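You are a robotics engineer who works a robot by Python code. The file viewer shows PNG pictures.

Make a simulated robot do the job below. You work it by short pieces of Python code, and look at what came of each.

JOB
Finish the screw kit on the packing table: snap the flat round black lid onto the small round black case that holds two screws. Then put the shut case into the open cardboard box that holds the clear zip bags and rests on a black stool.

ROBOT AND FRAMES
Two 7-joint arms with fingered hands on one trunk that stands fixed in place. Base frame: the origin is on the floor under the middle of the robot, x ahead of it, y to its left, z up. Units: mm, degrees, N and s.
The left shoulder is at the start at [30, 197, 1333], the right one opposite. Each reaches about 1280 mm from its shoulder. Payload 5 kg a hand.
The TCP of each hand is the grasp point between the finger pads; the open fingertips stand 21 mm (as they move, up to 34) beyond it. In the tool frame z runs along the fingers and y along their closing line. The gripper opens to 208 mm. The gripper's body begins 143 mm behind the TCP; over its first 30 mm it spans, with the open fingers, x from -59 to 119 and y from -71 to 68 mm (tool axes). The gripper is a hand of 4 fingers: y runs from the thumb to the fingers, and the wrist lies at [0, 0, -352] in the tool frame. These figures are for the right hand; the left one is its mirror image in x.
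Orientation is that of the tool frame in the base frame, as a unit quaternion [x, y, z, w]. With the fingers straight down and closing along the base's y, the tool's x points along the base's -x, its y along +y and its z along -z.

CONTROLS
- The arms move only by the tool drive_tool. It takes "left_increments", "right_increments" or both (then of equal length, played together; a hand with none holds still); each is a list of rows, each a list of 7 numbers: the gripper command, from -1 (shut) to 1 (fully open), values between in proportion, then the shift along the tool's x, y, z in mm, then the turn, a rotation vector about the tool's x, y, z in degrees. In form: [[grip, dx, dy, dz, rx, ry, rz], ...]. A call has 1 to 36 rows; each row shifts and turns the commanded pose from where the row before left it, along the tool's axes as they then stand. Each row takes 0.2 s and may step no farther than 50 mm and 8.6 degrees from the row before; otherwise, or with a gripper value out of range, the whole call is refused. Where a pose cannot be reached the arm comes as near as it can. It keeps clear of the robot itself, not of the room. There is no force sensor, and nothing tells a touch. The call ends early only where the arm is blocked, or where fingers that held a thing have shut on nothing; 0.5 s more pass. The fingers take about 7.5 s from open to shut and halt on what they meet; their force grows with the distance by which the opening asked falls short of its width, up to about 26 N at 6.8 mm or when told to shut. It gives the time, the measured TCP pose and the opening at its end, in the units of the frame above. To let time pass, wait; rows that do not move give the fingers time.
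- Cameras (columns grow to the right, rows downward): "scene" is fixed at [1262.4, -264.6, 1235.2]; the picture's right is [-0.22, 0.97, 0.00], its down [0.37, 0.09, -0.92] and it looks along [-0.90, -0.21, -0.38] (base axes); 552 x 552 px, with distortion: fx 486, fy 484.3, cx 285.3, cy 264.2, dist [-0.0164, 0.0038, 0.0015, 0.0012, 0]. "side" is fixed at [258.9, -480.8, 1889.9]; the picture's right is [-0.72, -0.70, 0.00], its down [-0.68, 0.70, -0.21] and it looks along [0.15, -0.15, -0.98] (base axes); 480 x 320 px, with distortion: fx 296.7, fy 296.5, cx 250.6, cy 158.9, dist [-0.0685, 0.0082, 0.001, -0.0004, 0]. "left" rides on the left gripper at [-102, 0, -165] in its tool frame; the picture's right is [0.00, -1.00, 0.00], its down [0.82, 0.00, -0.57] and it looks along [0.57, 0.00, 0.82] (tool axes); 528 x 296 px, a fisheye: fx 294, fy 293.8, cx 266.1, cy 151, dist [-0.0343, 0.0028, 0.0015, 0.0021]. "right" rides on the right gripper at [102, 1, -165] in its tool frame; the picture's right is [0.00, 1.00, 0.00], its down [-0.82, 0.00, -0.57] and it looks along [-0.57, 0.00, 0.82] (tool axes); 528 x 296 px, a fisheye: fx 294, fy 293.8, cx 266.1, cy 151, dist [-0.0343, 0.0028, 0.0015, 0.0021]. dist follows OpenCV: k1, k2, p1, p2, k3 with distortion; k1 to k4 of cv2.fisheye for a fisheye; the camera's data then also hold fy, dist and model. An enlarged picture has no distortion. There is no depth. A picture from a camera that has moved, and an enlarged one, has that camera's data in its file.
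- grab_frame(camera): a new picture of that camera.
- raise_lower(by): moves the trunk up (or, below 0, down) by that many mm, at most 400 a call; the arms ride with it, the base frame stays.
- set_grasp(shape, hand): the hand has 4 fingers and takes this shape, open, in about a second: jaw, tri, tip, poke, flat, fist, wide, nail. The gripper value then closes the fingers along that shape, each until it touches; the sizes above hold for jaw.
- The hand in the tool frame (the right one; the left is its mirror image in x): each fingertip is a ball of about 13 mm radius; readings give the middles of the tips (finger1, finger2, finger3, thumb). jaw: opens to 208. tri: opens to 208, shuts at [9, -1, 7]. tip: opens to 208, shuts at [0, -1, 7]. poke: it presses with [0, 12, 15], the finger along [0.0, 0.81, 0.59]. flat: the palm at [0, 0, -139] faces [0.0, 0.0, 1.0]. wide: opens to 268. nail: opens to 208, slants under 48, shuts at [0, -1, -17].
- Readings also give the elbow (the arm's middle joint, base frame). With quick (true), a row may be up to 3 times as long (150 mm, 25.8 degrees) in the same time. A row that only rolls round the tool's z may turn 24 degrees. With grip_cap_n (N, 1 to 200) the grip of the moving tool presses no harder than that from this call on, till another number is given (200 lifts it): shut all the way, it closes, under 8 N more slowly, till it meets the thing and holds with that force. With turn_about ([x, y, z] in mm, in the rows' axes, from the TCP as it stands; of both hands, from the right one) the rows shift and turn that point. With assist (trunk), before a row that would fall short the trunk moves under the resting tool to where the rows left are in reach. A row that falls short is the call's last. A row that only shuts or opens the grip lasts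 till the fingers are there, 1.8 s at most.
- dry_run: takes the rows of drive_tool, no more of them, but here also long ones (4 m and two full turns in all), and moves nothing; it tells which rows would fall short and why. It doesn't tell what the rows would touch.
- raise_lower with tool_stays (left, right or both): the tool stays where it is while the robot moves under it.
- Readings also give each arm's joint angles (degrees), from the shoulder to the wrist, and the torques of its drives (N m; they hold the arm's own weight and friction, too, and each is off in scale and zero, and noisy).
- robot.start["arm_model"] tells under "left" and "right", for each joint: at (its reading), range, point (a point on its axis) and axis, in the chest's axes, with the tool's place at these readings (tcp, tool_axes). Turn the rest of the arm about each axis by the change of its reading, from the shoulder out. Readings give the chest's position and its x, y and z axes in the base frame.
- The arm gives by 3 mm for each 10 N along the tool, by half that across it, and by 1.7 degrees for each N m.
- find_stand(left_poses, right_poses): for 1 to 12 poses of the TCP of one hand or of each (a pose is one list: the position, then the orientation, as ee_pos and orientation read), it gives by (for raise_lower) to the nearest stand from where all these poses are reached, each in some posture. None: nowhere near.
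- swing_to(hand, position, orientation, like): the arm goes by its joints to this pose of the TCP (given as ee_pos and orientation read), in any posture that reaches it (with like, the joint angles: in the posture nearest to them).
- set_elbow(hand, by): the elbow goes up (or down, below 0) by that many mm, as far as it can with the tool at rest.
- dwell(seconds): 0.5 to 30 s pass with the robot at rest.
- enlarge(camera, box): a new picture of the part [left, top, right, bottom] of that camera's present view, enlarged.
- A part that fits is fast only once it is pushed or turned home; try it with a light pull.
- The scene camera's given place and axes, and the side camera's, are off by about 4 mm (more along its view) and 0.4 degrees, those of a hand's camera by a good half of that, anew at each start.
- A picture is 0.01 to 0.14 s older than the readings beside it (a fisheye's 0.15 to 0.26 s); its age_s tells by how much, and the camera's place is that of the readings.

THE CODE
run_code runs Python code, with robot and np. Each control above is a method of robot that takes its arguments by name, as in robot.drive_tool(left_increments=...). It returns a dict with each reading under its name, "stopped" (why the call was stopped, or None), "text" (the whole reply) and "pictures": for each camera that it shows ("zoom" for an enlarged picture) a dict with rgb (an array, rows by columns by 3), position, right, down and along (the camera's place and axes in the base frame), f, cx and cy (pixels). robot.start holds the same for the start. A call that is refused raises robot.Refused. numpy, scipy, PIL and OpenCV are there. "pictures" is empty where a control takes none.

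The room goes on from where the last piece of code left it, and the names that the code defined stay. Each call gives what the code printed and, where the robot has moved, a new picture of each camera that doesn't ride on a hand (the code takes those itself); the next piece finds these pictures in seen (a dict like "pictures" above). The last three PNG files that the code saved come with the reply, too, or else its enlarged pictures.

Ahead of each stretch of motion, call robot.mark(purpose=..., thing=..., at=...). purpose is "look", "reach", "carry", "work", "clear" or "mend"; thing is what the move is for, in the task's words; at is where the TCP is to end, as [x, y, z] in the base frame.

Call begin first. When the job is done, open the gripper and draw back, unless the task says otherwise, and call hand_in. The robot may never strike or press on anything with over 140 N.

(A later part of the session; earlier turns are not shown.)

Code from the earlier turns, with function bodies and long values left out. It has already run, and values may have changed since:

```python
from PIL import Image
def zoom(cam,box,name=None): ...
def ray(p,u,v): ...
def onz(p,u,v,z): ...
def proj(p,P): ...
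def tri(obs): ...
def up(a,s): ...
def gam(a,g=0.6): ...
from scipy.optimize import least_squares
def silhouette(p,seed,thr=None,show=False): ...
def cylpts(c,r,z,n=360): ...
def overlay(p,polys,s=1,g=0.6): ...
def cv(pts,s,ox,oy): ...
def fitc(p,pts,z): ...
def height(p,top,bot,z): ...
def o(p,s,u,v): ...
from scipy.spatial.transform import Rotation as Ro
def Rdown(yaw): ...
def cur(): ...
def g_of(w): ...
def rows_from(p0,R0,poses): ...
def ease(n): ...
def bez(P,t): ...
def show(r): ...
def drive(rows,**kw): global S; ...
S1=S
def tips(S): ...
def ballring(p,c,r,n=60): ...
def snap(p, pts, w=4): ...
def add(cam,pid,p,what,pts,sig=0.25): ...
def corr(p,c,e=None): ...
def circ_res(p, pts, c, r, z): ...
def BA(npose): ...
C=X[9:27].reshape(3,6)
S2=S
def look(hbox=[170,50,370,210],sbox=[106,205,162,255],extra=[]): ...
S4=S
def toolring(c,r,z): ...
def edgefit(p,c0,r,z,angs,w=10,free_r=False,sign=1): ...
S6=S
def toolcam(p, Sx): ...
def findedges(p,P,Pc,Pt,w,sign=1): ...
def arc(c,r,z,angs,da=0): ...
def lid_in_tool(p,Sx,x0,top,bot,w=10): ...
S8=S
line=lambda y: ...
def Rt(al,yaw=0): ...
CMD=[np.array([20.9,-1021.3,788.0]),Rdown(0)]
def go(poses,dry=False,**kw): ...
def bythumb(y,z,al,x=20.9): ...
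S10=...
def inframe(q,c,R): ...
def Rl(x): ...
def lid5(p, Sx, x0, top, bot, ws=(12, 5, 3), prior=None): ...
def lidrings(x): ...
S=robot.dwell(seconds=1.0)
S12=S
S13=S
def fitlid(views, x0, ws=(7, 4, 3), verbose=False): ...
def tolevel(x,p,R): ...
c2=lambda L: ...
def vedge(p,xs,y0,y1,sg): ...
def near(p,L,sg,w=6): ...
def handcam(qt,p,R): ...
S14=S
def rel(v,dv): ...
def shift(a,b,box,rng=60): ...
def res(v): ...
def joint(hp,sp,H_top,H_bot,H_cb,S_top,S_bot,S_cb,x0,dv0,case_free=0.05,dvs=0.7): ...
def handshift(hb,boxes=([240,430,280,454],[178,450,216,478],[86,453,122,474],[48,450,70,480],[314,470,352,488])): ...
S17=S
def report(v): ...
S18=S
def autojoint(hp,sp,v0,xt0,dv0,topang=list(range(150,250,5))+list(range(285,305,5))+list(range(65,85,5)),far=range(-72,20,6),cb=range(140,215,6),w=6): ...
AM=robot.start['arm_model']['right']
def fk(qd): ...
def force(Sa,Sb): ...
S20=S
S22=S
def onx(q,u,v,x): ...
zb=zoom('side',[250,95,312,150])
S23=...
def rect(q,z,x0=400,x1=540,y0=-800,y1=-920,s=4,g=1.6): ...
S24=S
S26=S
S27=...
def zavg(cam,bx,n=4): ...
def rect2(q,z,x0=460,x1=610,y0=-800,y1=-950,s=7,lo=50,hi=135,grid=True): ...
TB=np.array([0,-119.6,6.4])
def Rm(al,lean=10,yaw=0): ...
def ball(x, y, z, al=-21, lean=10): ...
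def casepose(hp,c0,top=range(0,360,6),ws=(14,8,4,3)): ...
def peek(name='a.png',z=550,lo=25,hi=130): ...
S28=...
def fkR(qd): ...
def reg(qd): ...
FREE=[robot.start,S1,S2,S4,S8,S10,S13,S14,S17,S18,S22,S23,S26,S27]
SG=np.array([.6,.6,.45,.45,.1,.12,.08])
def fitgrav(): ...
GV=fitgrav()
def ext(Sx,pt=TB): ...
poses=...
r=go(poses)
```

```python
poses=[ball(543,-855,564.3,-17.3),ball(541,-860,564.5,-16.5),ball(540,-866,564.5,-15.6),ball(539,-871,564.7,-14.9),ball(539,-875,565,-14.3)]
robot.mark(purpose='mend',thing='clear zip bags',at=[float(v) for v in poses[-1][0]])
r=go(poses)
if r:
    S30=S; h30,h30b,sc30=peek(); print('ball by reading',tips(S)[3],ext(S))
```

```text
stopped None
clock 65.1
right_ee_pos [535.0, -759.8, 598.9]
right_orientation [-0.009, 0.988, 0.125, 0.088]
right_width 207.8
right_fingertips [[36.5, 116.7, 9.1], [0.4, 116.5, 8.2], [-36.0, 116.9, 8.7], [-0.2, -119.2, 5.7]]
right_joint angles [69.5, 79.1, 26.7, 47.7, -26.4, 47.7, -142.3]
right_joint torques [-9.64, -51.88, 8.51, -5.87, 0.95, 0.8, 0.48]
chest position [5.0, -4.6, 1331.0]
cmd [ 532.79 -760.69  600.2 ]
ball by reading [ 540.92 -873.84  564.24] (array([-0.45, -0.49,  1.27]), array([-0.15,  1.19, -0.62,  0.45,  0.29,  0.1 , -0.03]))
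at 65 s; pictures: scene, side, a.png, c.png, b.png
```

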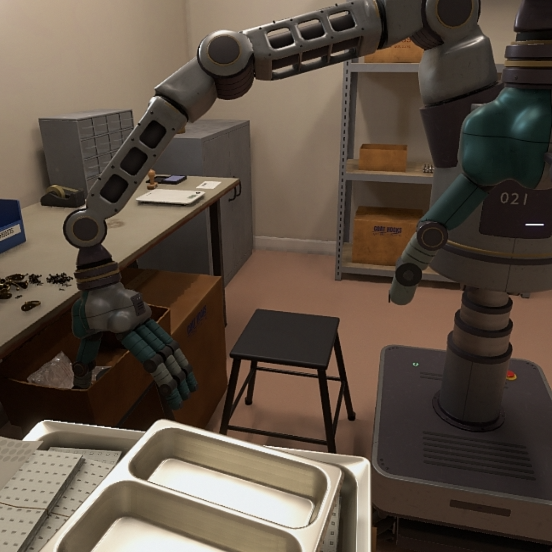

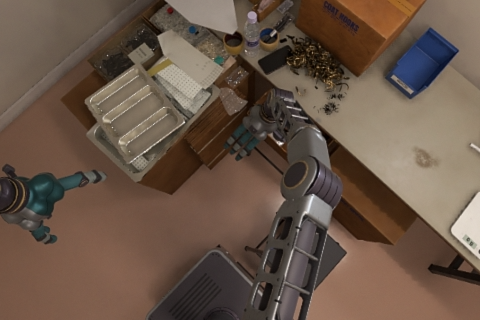

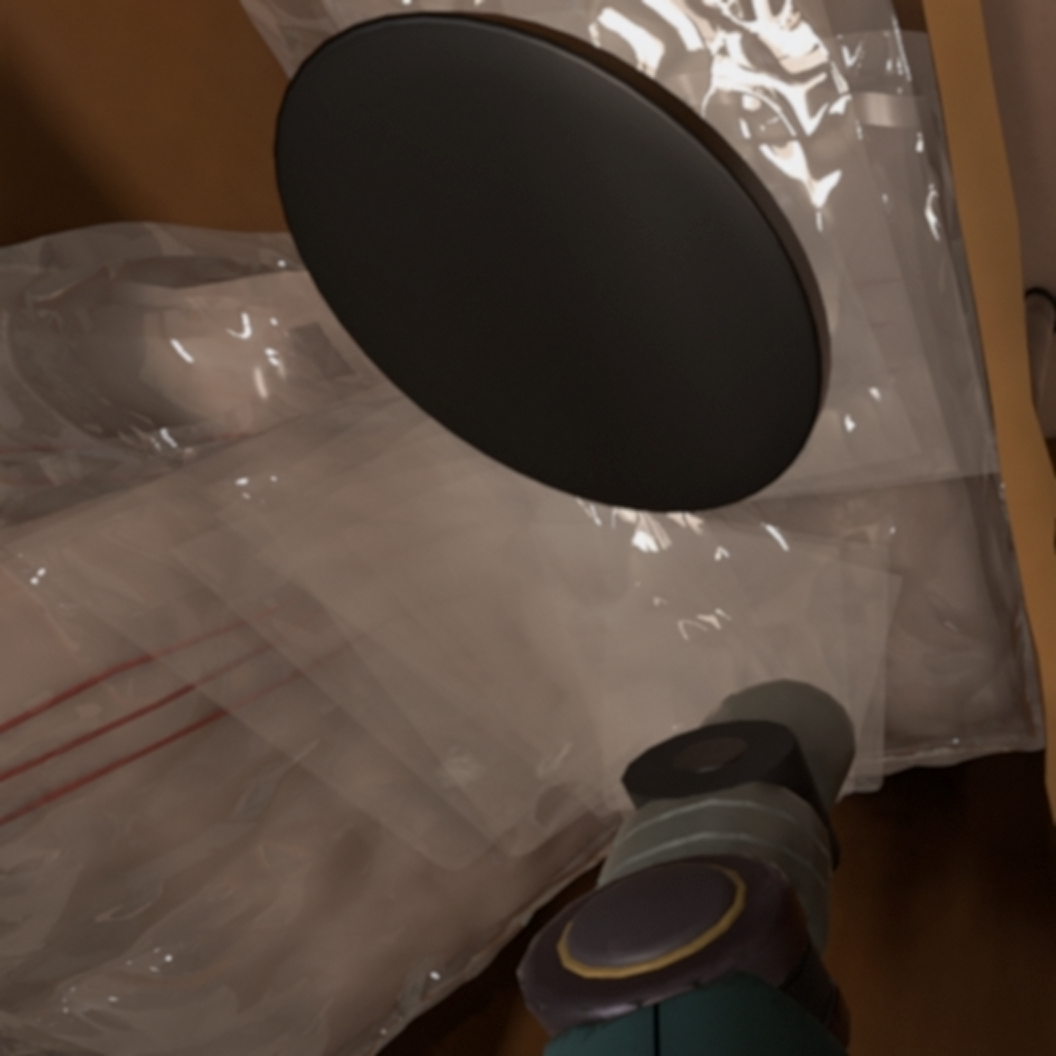

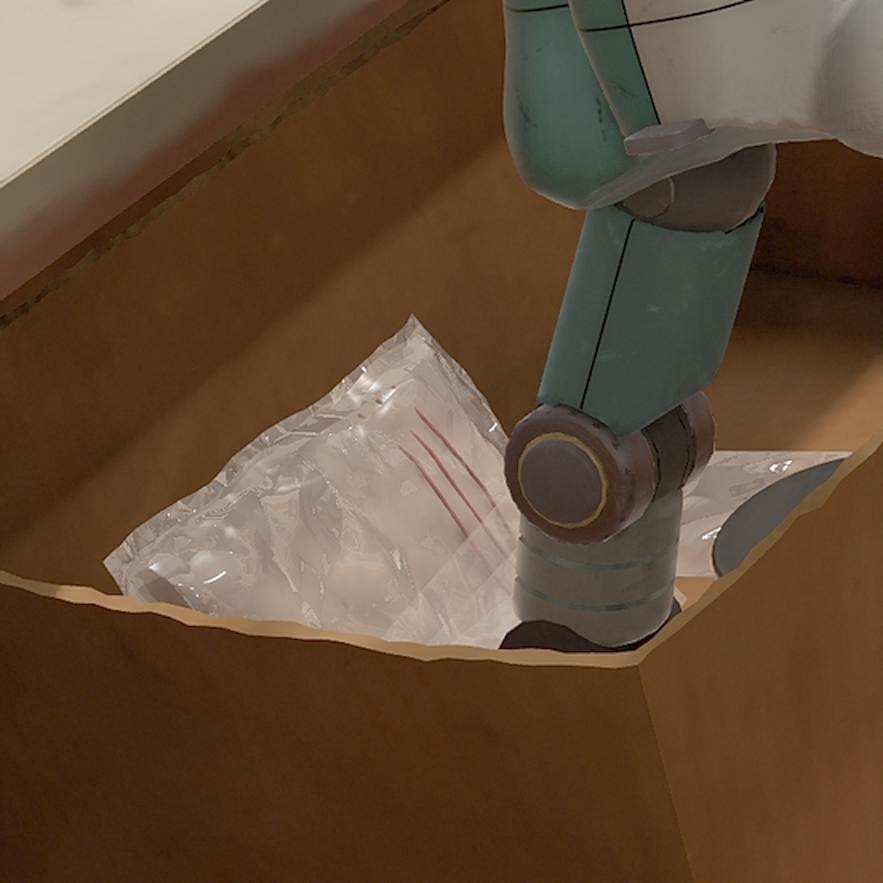

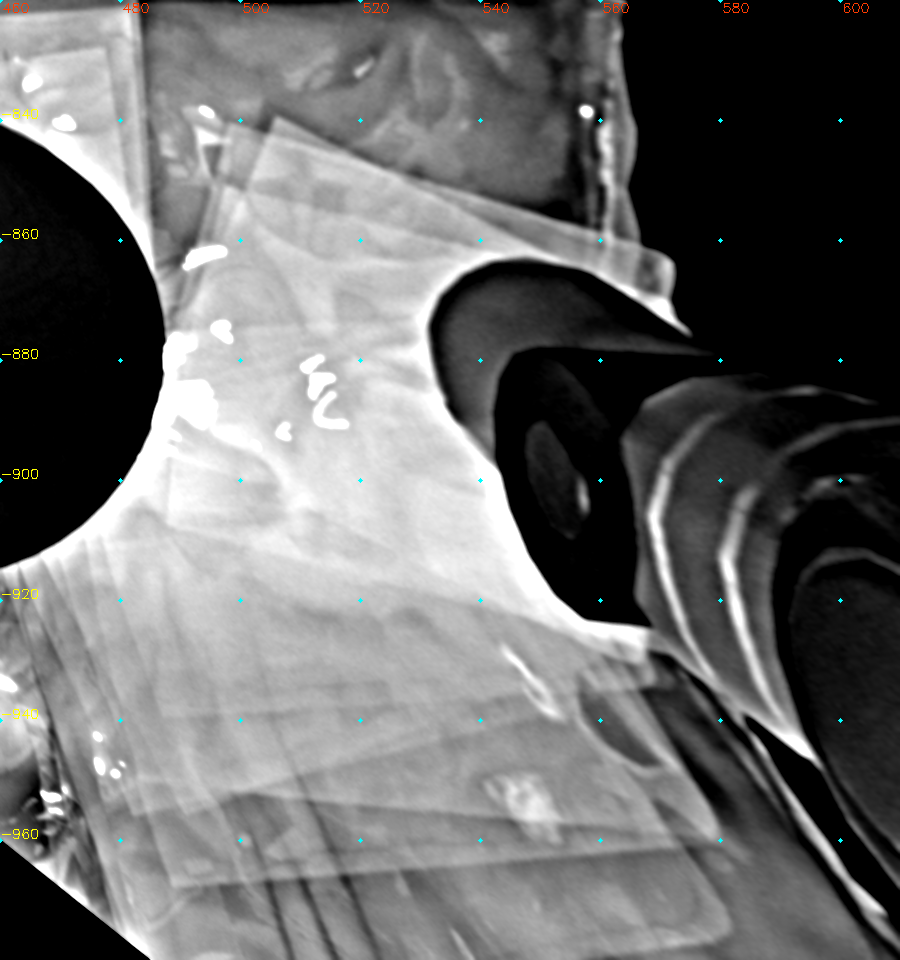

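```python
poses=[ball(539,-874,570,-14.3),ball(537,-876,585,-13.5),ball(531,-893,610,-12),ball(524,-912,626,-10.5),ball(521,-923,625,-9.5),ball(520,-929,620,-9),ball(520,-933,616,-8.6),ball(520,-937,612,-8.2),ball(520,-940,608,-8)]
robot.mark(purpose='mend',thing='clear zip bags',at=[float(v) for v in poses[-1][0]])
r=go(poses)
if r:
    S31=S; h31,h31b,sc31=peek(z=562); print('ball by reading',tips(S)[3],ext(S))
```

```text
stopped None
clock 67.4
right_ee_pos [515.5, -821.6, 629.9]
right_orientation [-0.006, 0.993, 0.072, 0.089]
right_width 207.8
right_fingertips [[36.5, 116.7, 9.1], [0.4, 116.5, 8.2], [-36.0, 116.9, 8.7], [-0.2, -119.2, 5.7]]
right_joint angles [70.8, 74.6, 24.8, 50.7, -27.9, 43.7, -141.4]
right_joint torques [-9.19, -54.83, 9.05, -6.78, 0.55, 0.37, 0.48]
chest position [4.8, -4.7, 1332.6]
cmd [ 516.01 -822.45  630.63]
ball by reading [ 519.65 -938.73  607.45] (array([ 0.05, -0.92, -0.97]), array([-0.24, -0.4 ,  0.29,  0.71,  0.16,  0.14, -0.02]))
at 67 s; pictures: scene, side, a.png, c.png, b.png
```

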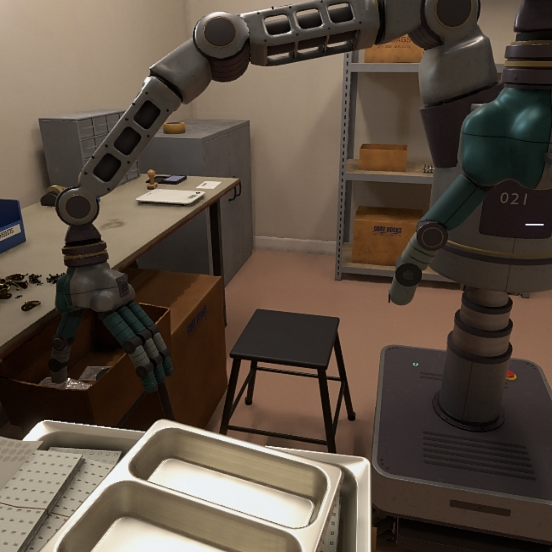

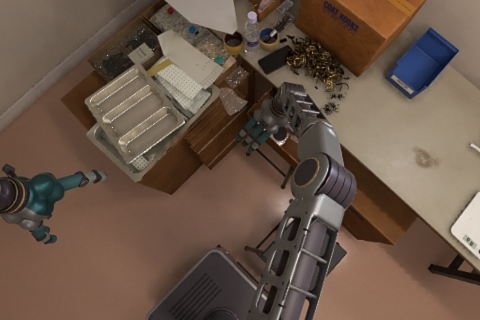

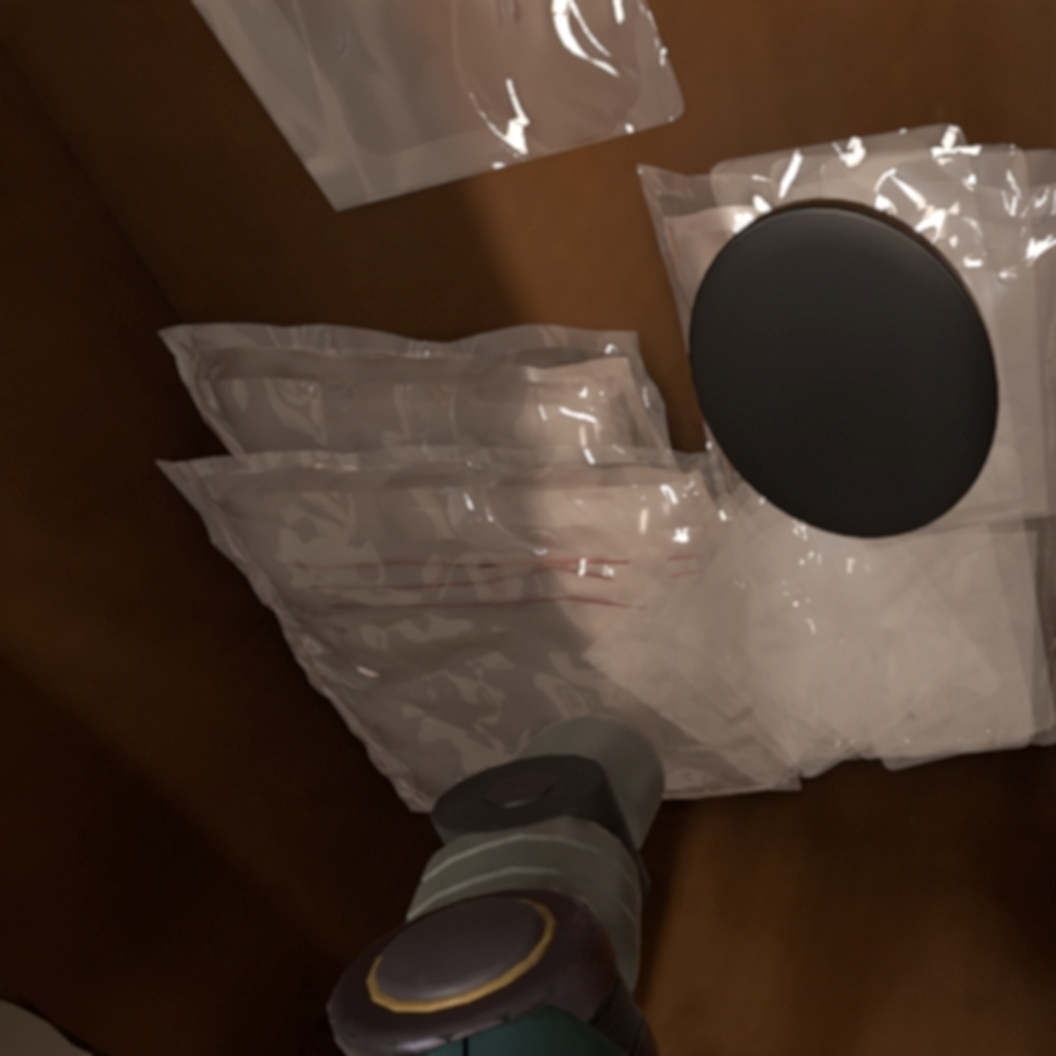

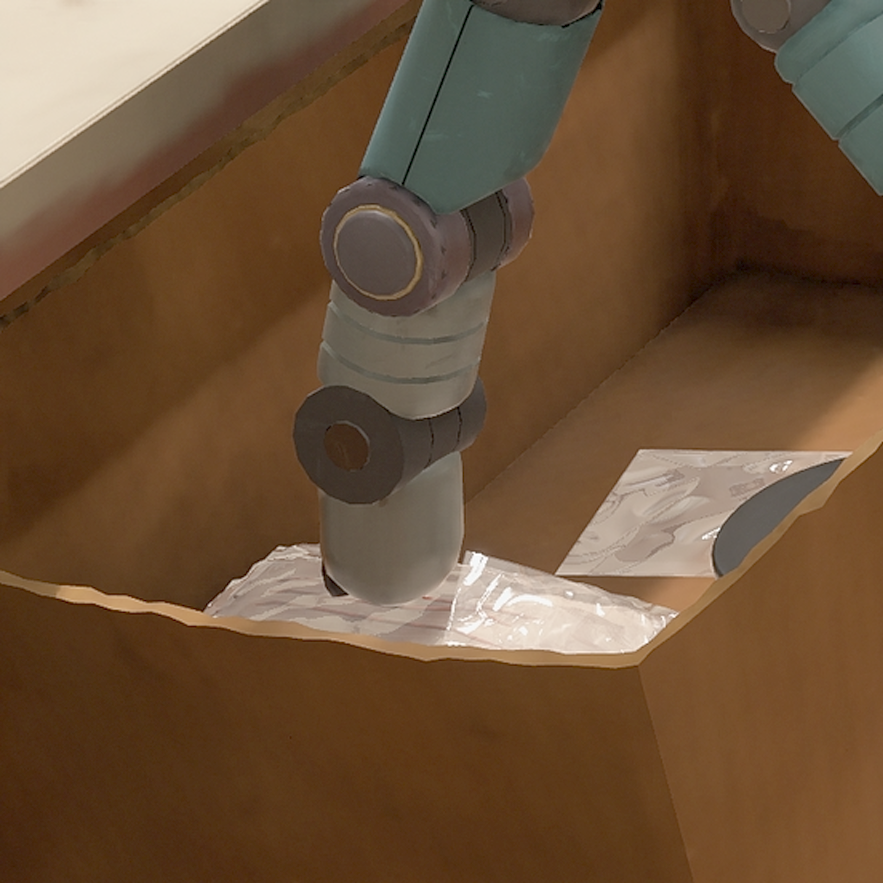

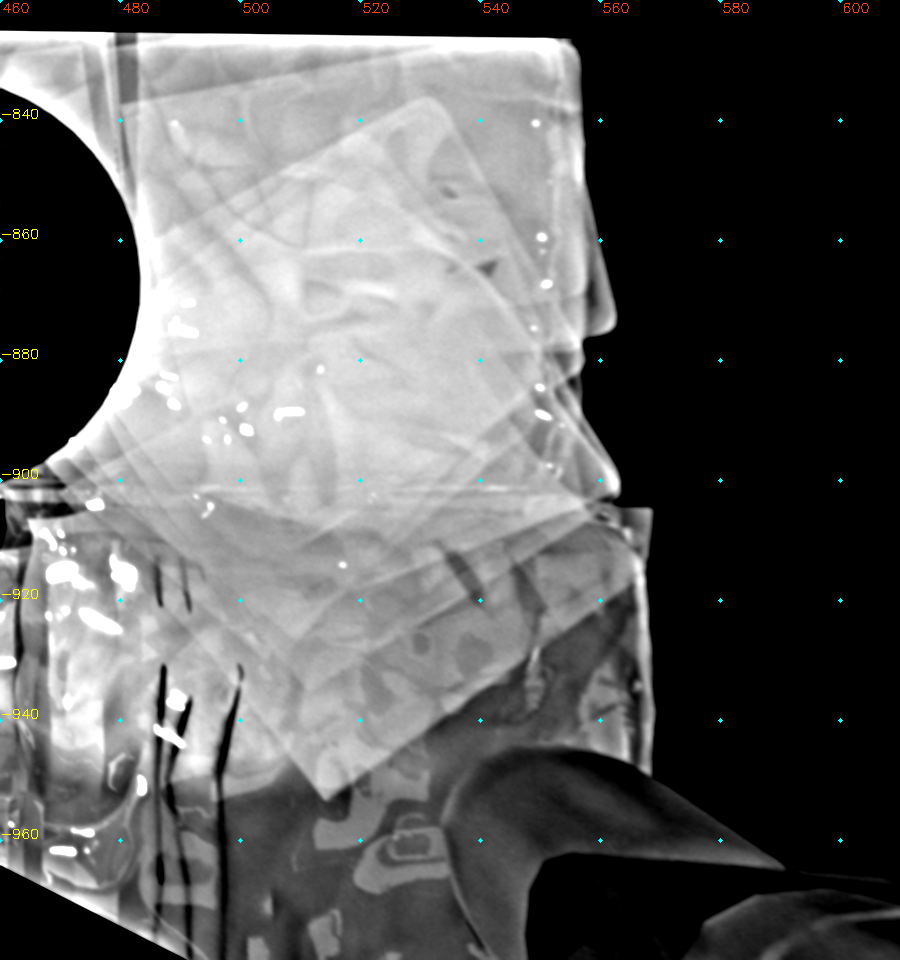

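```python
def closeup(z,x0=455,x1=590,y0=-815,y1=-965,s=7,name='a.png',n=5):
    w=robot.grab_frame(camera='right')['pictures']['right']; q=handcam(toolcam(w,S),CMD[0],CMD[1])
    uv=proj(q,[[x,y,z] for x in (x0+10,x1-10) for y in (y0-5,y1+5)])
    bx=[max(0,int(uv[:,0].min())),max(0,int(uv[:,1].min())),min(528,int(uv[:,0].max())),min(296,int(uv[:,1].max()))]
    hb=zavg('right',bx,n); hi=np.percentile(hb['fl'][...,2],95)*1.15; qq=handcam(toolcam(hb,S),CMD[0].copy(),CMD[1])
    Image.fromarray(rect2(qq,z,x0,x1,y0,y1,s,lo=hi*0.2,hi=hi)).save(name); return qq
q31=closeup(556)
Image.fromarray(up((255*np.clip((q31['fl']-40)/130,0,1)).astype(np.uint8),2)).save('b.png')
print('case',casepose(h31,[446,-867,570]))
sc31=zoom('scene',[35,362,105,395]); Image.fromarray(gam(up(sc31['rgb'],2),.6)).save('c.png')
qq=handcam(toolcam(h31,S),CMD[0],CMD[1]); print('pack corners',onz(qq,np.array([155,718,803,415])/2,np.array([460,452,790,812])/2,552), 'lower pack',onz(qq,np.array([158,637])/2,np.array([331,332])/2,530),'low pack',onz(qq,638/2,163/2,528))
```

```text
case (array([ 445.3 , -866.78,  572.58]), array([-2.24,  0.11]), np.float64(0.04368165938806899))
pack corners [[  462.95 -1029.87   552.  ]
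 [  464.05  -903.54   552.  ]
 [  577.91  -906.64   552.  ]
 [  575.71 -1032.34   552.  ]] lower pack [[  441.72 -1027.53   530.  ]
 [  442.57  -920.83   530.  ]] low pack [ 410.2  -909.86  528.  ]
at 67 s; pictures: a.png, b.png, c.png
```

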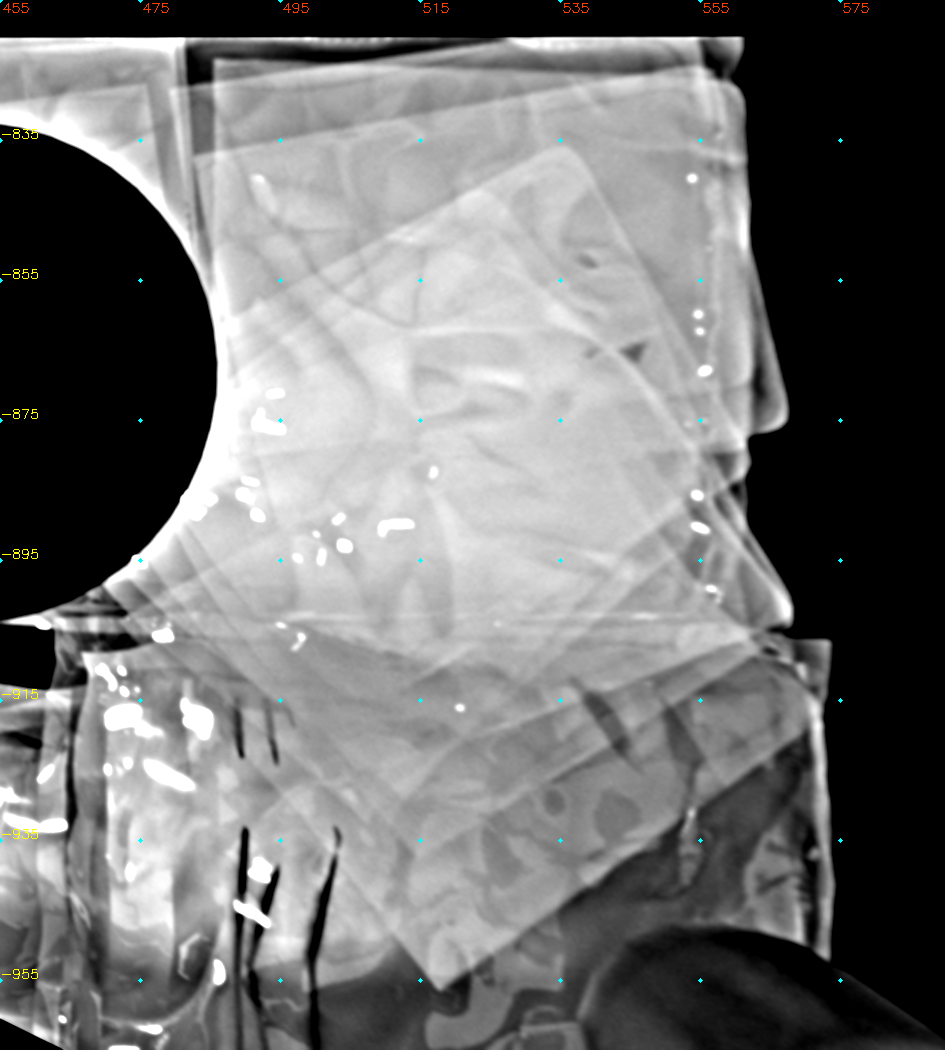

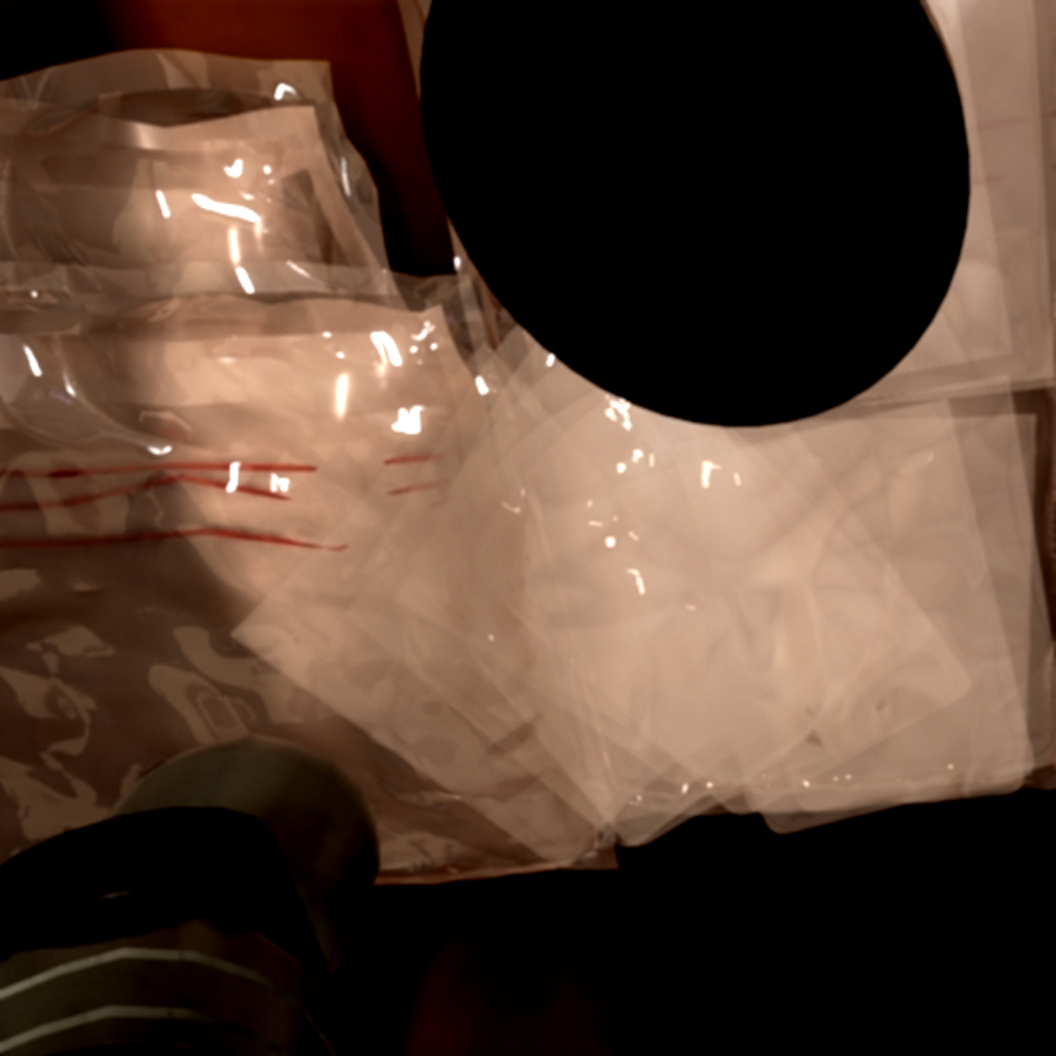

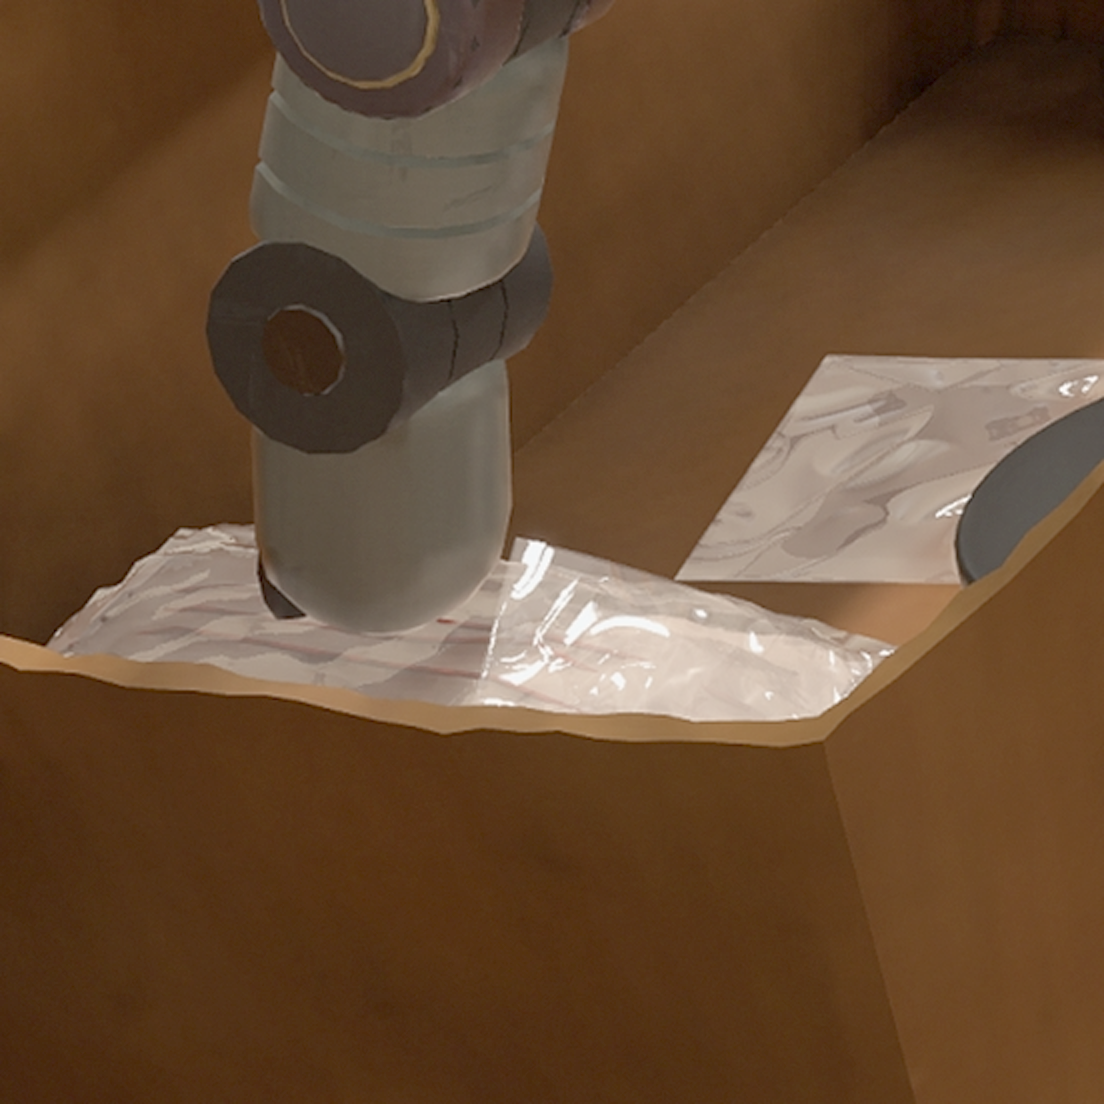

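```python
import inspect
print(CMD[0], S.keys())
peek(z=556)
```

```text
[ 516.01 -822.45  630.63] dict_keys(['stopped', 'text', 'clock', 'left_ee_pos', 'left_orientation', 'left_width', 'left_shape', 'left_fingertips', 'left_joint angles', 'left_joint torques', 'left_elbow', 'right_ee_pos', 'right_orientation', 'right_width', 'right_shape', 'right_fingertips', 'right_joint angles', 'right_joint torques', 'right_elbow', "right joints allow a turn about the tool's z of", 'trunk travel left (down, up)', 'chest position', 'chest axes', 'pictures'])
at 67 s; pictures: a.png, c.png, b.png
```

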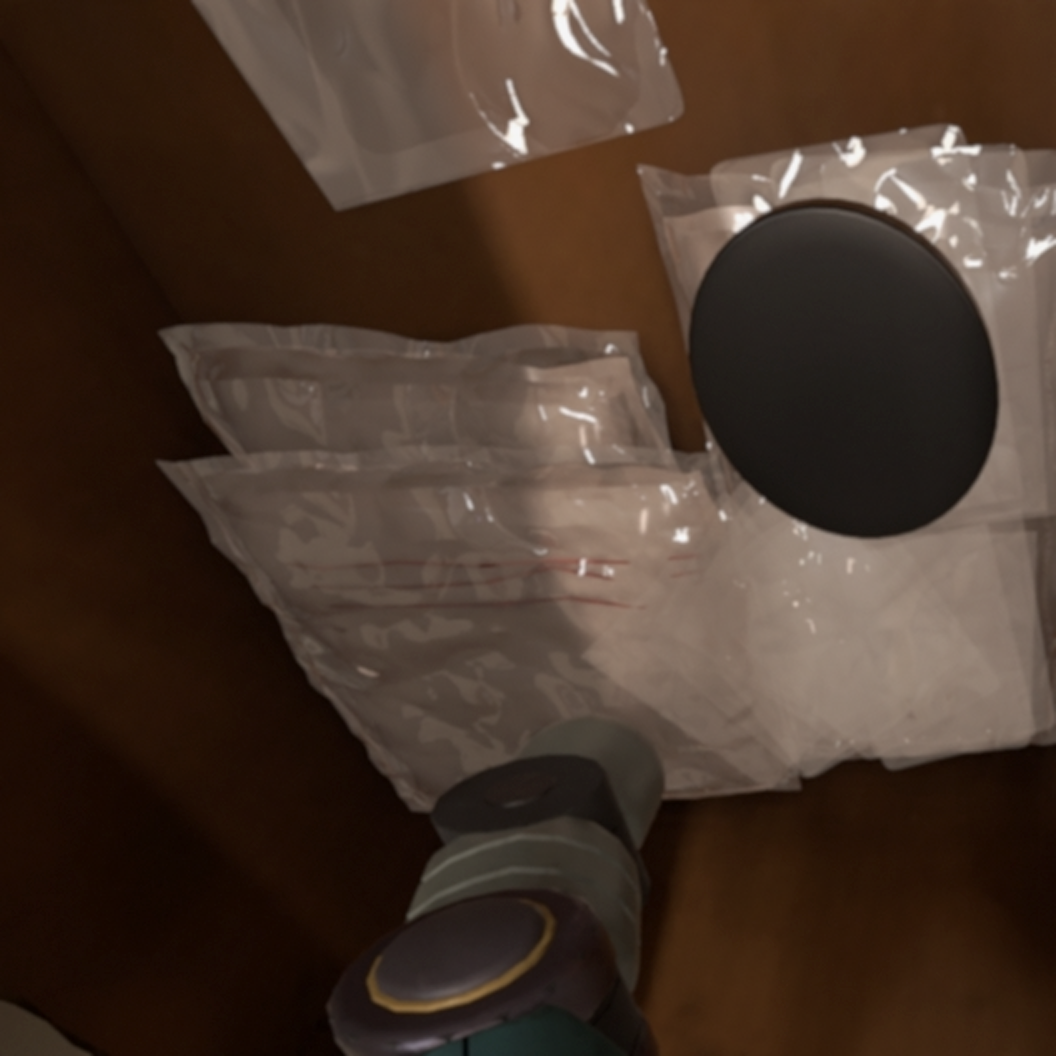

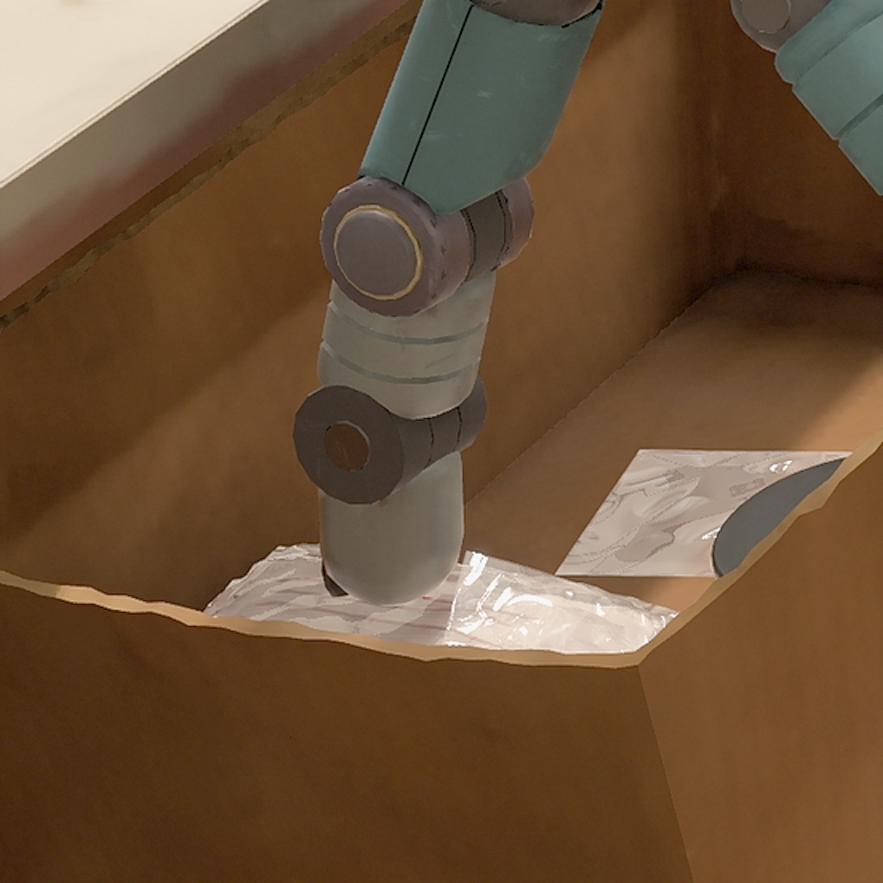

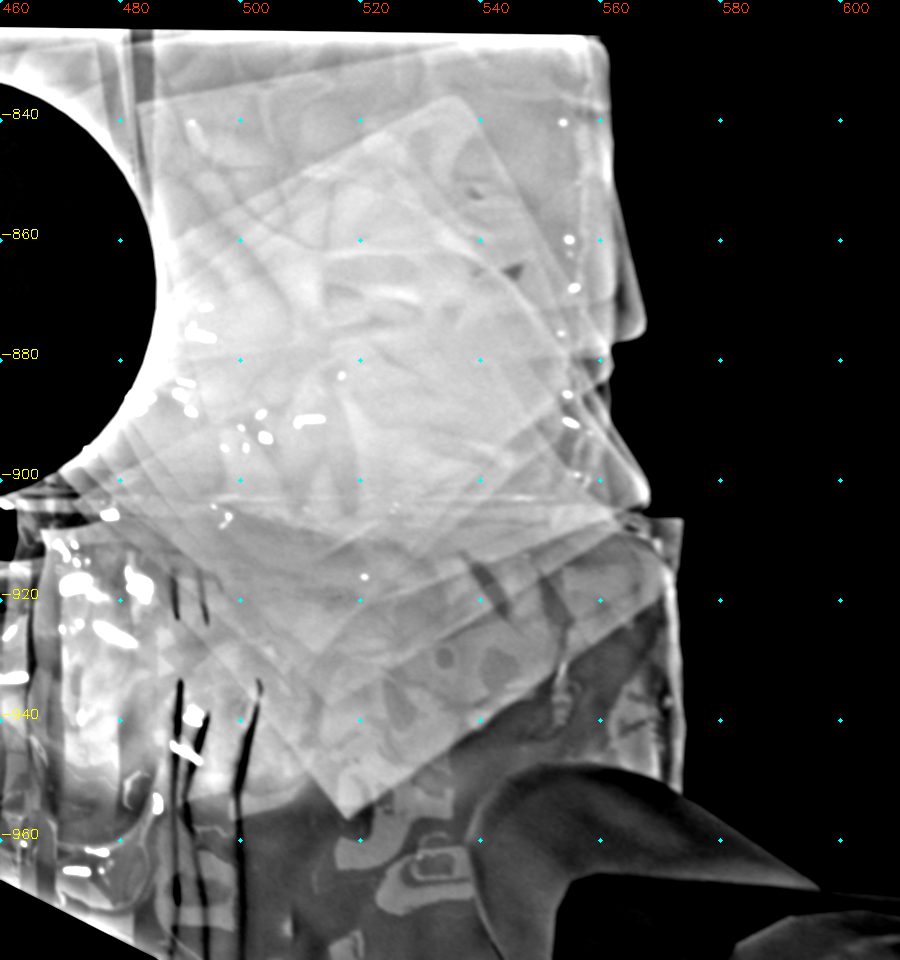

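```python
print(type(zb), zb.keys() if isinstance(zb,dict) else None)
Image.fromarray(gam(up(zb['rgb'],2),0.7)).save('a.png')
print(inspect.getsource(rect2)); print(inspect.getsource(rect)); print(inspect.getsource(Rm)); print(TB)
w=robot.grab_frame(camera='right')['pictures']['right']; q=handcam(toolcam(w,S),CMD[0],CMD[1]); print(q['position'])
qq=closeup(565,x0=450,x1=590,y0=-820,y1=-965,s=7,name='b.png',n=6)
```

```text
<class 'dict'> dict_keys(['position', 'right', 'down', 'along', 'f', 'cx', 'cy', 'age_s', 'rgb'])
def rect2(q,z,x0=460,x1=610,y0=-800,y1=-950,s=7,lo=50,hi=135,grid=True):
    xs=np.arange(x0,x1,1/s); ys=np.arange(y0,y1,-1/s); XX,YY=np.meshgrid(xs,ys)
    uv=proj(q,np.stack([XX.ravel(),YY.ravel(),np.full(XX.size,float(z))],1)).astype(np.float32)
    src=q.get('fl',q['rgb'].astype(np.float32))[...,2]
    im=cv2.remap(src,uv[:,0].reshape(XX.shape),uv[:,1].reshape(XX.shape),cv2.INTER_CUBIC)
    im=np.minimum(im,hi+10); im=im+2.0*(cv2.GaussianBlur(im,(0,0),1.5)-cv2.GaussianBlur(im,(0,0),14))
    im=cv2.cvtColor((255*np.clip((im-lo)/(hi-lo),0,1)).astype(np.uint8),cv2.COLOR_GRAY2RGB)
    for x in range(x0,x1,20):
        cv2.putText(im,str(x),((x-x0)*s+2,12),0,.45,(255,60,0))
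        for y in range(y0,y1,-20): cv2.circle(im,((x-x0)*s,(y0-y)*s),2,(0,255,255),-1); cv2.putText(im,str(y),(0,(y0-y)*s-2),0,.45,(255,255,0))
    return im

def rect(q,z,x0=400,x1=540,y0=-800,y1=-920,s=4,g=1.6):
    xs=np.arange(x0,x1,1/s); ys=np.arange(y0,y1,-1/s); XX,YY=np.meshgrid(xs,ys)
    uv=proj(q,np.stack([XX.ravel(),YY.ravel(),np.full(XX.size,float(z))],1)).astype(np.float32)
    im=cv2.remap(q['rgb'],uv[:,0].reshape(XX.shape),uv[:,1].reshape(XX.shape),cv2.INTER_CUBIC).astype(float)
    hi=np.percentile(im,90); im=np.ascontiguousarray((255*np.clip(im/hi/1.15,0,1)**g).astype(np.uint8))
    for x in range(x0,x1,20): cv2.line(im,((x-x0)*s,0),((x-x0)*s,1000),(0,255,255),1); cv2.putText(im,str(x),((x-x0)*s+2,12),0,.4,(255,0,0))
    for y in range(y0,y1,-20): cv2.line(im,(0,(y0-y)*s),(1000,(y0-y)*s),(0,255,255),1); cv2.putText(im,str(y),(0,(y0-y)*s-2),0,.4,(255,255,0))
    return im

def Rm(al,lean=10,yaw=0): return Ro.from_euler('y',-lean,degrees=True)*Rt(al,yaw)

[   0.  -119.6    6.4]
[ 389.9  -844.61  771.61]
at 67 s; pictures: a.png, b.png
```

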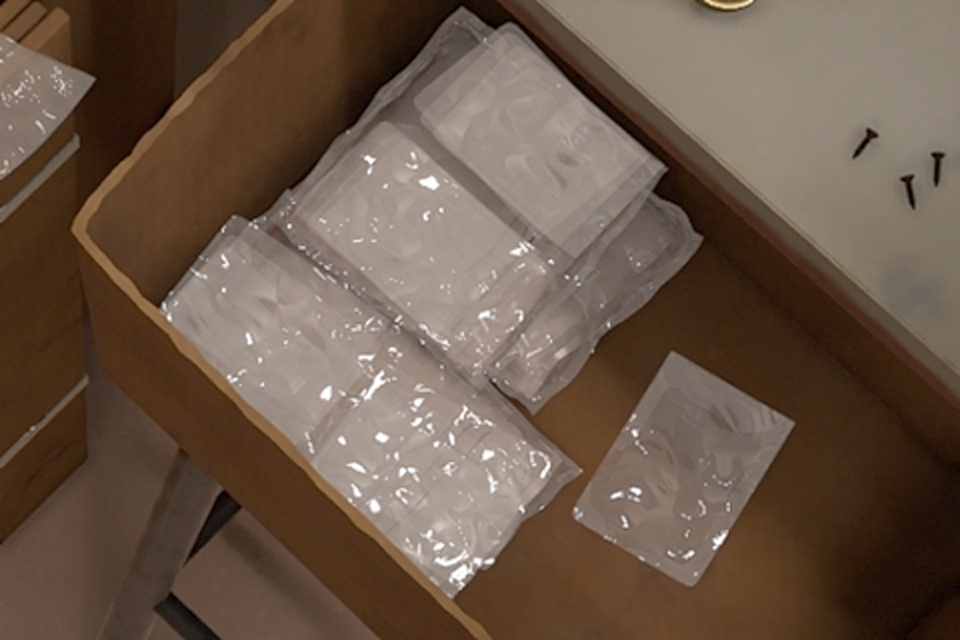

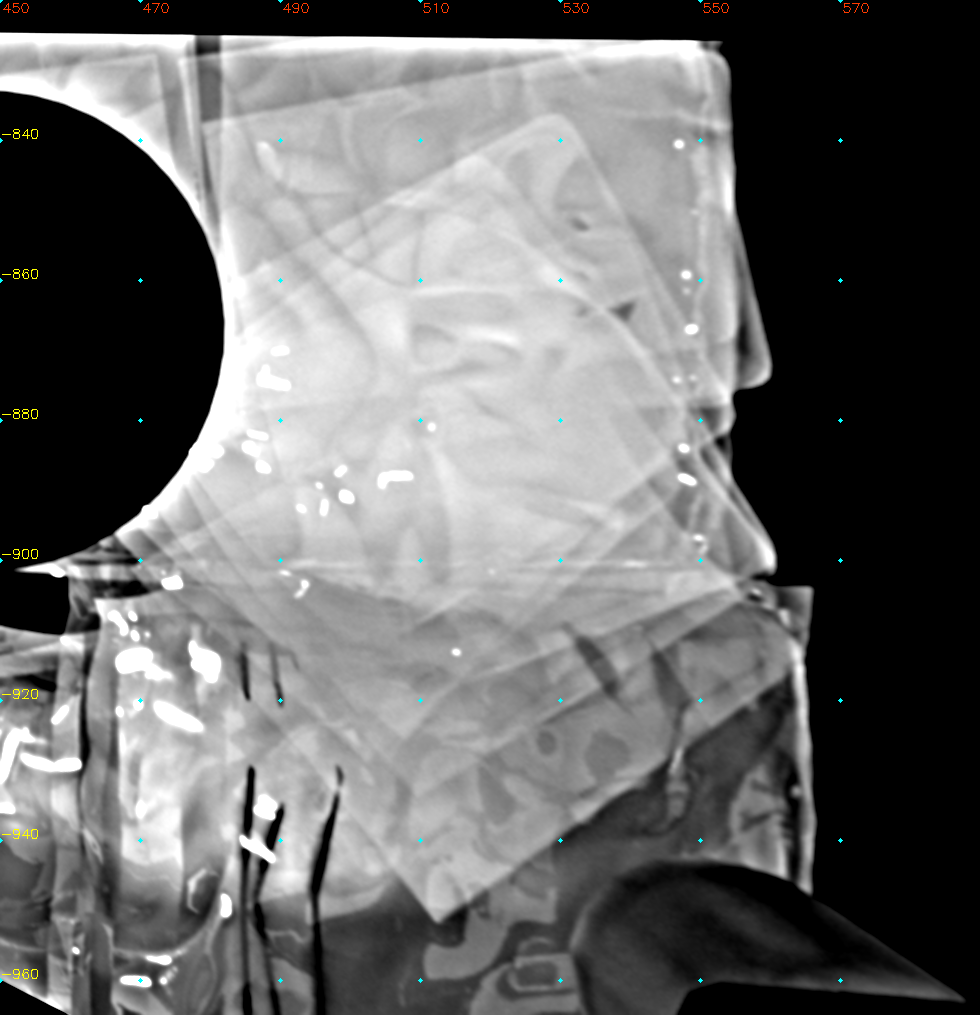

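```python
s=zavg('scene',[40,360,100,395],6); sc=corr(s,C[0])
im=gam(up(s['rgb'],2),0.8); print(s['rgb'].shape)
Image.fromarray(im).save('a.png')
```

```text
(552, 552, 3)
at 67 s; pictures: a.png
```

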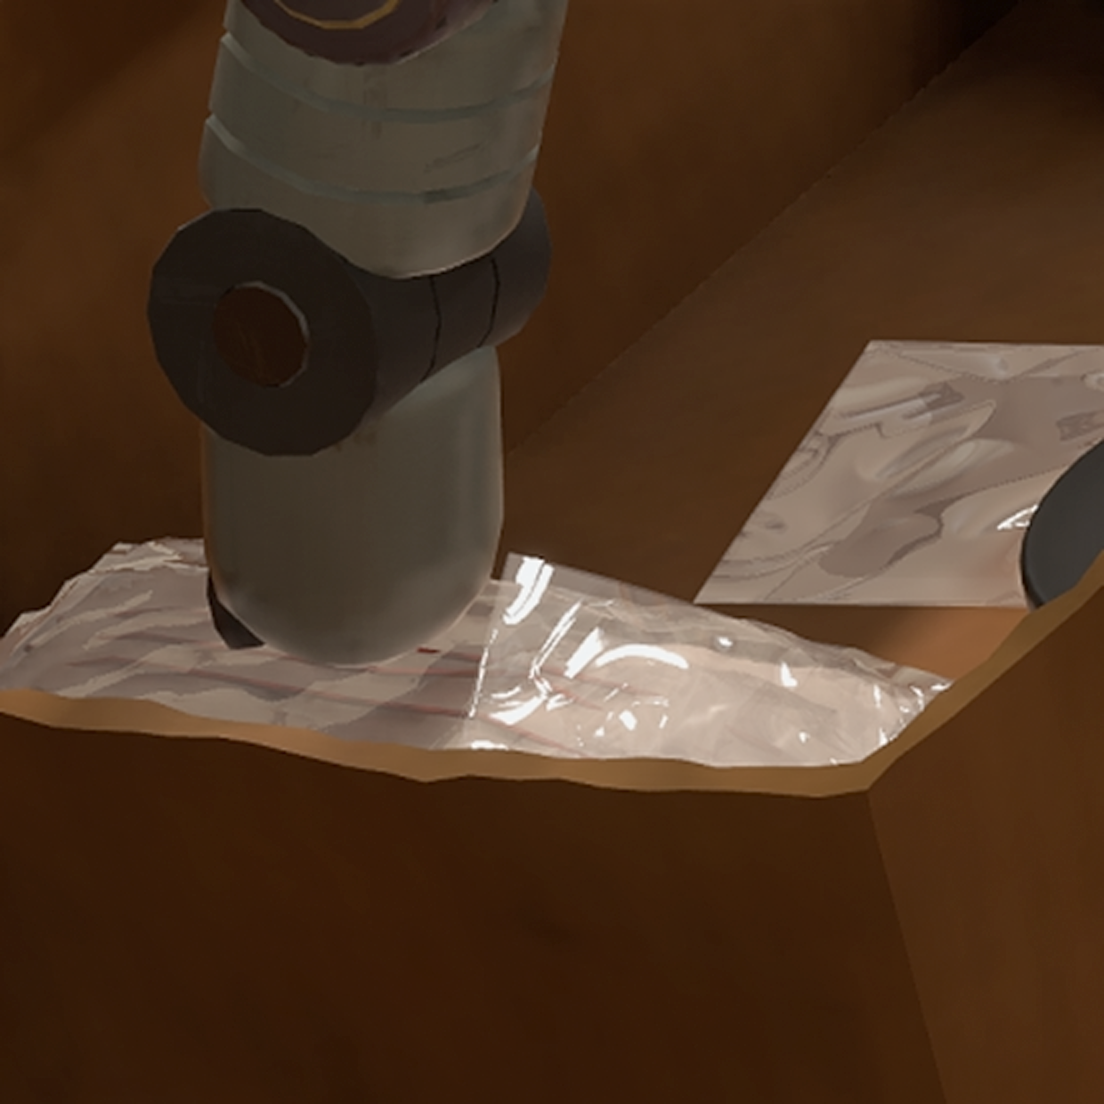

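```python
def hpix(x,y,z=565): return proj(qq,[x,y,z])
A,e=tri([(sc,509/2,552/2),(qq,*hpix(512.4,-951.6))]); print(A,e)
def plane(p,uv1,uv2):
    n=np.cross(ray(p,*uv1)[0],ray(p,*uv2)[0]); return n/np.linalg.norm(n)
# edge A->D
n1=plane(sc,(509/2,552/2),(950/2,682/2)); n2=plane(qq,hpix(512.4,-951.6),hpix(486,-921))
d1=np.cross(n1,n2); d1/=np.linalg.norm(d1); d1*=np.sign(d1[1]); print('AD',d1)
n1=plane(sc,(509/2,552/2),(465/2,745/2)); n2=plane(qq,hpix(512.4,-951.6),hpix(562,-917))
d2=np.cross(n1,n2); d2/=np.linalg.norm(d2); d2*=np.sign(d2[0]); print('AB',d2, np.degrees(np.arccos(d1@d2)))
for L in (56,60,70,80): 
    B=A+L*d2; print(L,B,onz(qq,*proj(qq,B),565), '|', A+L*d1, onz(qq,*proj(qq,A+L*d1),565))
```

```text
[ 497.14 -937.78  589.93] [np.float64(0.8419833671688314), np.float64(0.8419833671687077)]
AD [-0.48  0.66 -0.58]
AB [ 0.89  0.38 -0.26] 91.64371598134161
56 [ 546.9  -916.54  575.47] [ 555.28 -920.38  565.  ] | [ 470.19 -901.02  557.39] [ 467.34 -899.02  565.  ]
60 [ 550.46 -915.02  574.43] [ 558.14 -918.39  565.  ] | [ 468.27 -898.4   555.07] [ 464.67 -895.93  565.  ]
70 [ 559.34 -911.23  571.85] [ 565.15 -913.51  565.  ] | [ 463.45 -891.83  549.26] [ 458.25 -888.49  565.  ]
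80 [ 568.23 -907.44  569.27] [ 571.99 -908.76  565.  ] | [ 458.64 -885.27  543.45] [ 452.15 -881.43  565.  ]
at 67 s; pictures: none, as the robot has not moved
```

```python
P=[(517,-933,609),(511,-920,608),(506,-909,604),(505,-906,597),(505,-906,592),(505,-907,589),(505,-908.5,586.5),(505,-910,584.5),(505,-911,583.5)]
poses=[ball(*p,al=-8) for p in P]
robot.mark(purpose='mend',thing='clear zip bags',at=[float(v) for v in poses[-1][0]])
f0=ext(S)[0]
r=go(poses); print(r['stopped'], f0, ext(S)[0], np.array(S['right_ee_pos'])+Ro.from_quat(S['right_orientation']).apply(TB))
_=peek(z=565)
```

```text
stopped None
clock 69.4
right_ee_pos [501.3, -792.9, 605.5]
right_orientation [-0.007, 0.993, 0.072, 0.09]
right_width 207.8
right_fingertips [[36.5, 116.7, 9.1], [0.4, 116.5, 8.2], [-36.0, 116.9, 8.7], [-0.2, -119.2, 5.7]]
right_joint angles [71.7, 74.1, 23.6, 56.7, -28.7, 38.4, -139.7]
right_joint torques [-8.52, -52.95, 9.6, -5.3, 0.54, 0.27, 0.47]
chest position [4.8, -4.7, 1332.6]
cmd [ 501.01 -793.45  606.13]
None [ 0.05 -0.92 -0.97] [-0.27 -0.93 -0.49] [ 505.65 -910.32  582.31]
at 69 s; pictures: scene, side, a.png, c.png, b.png
```

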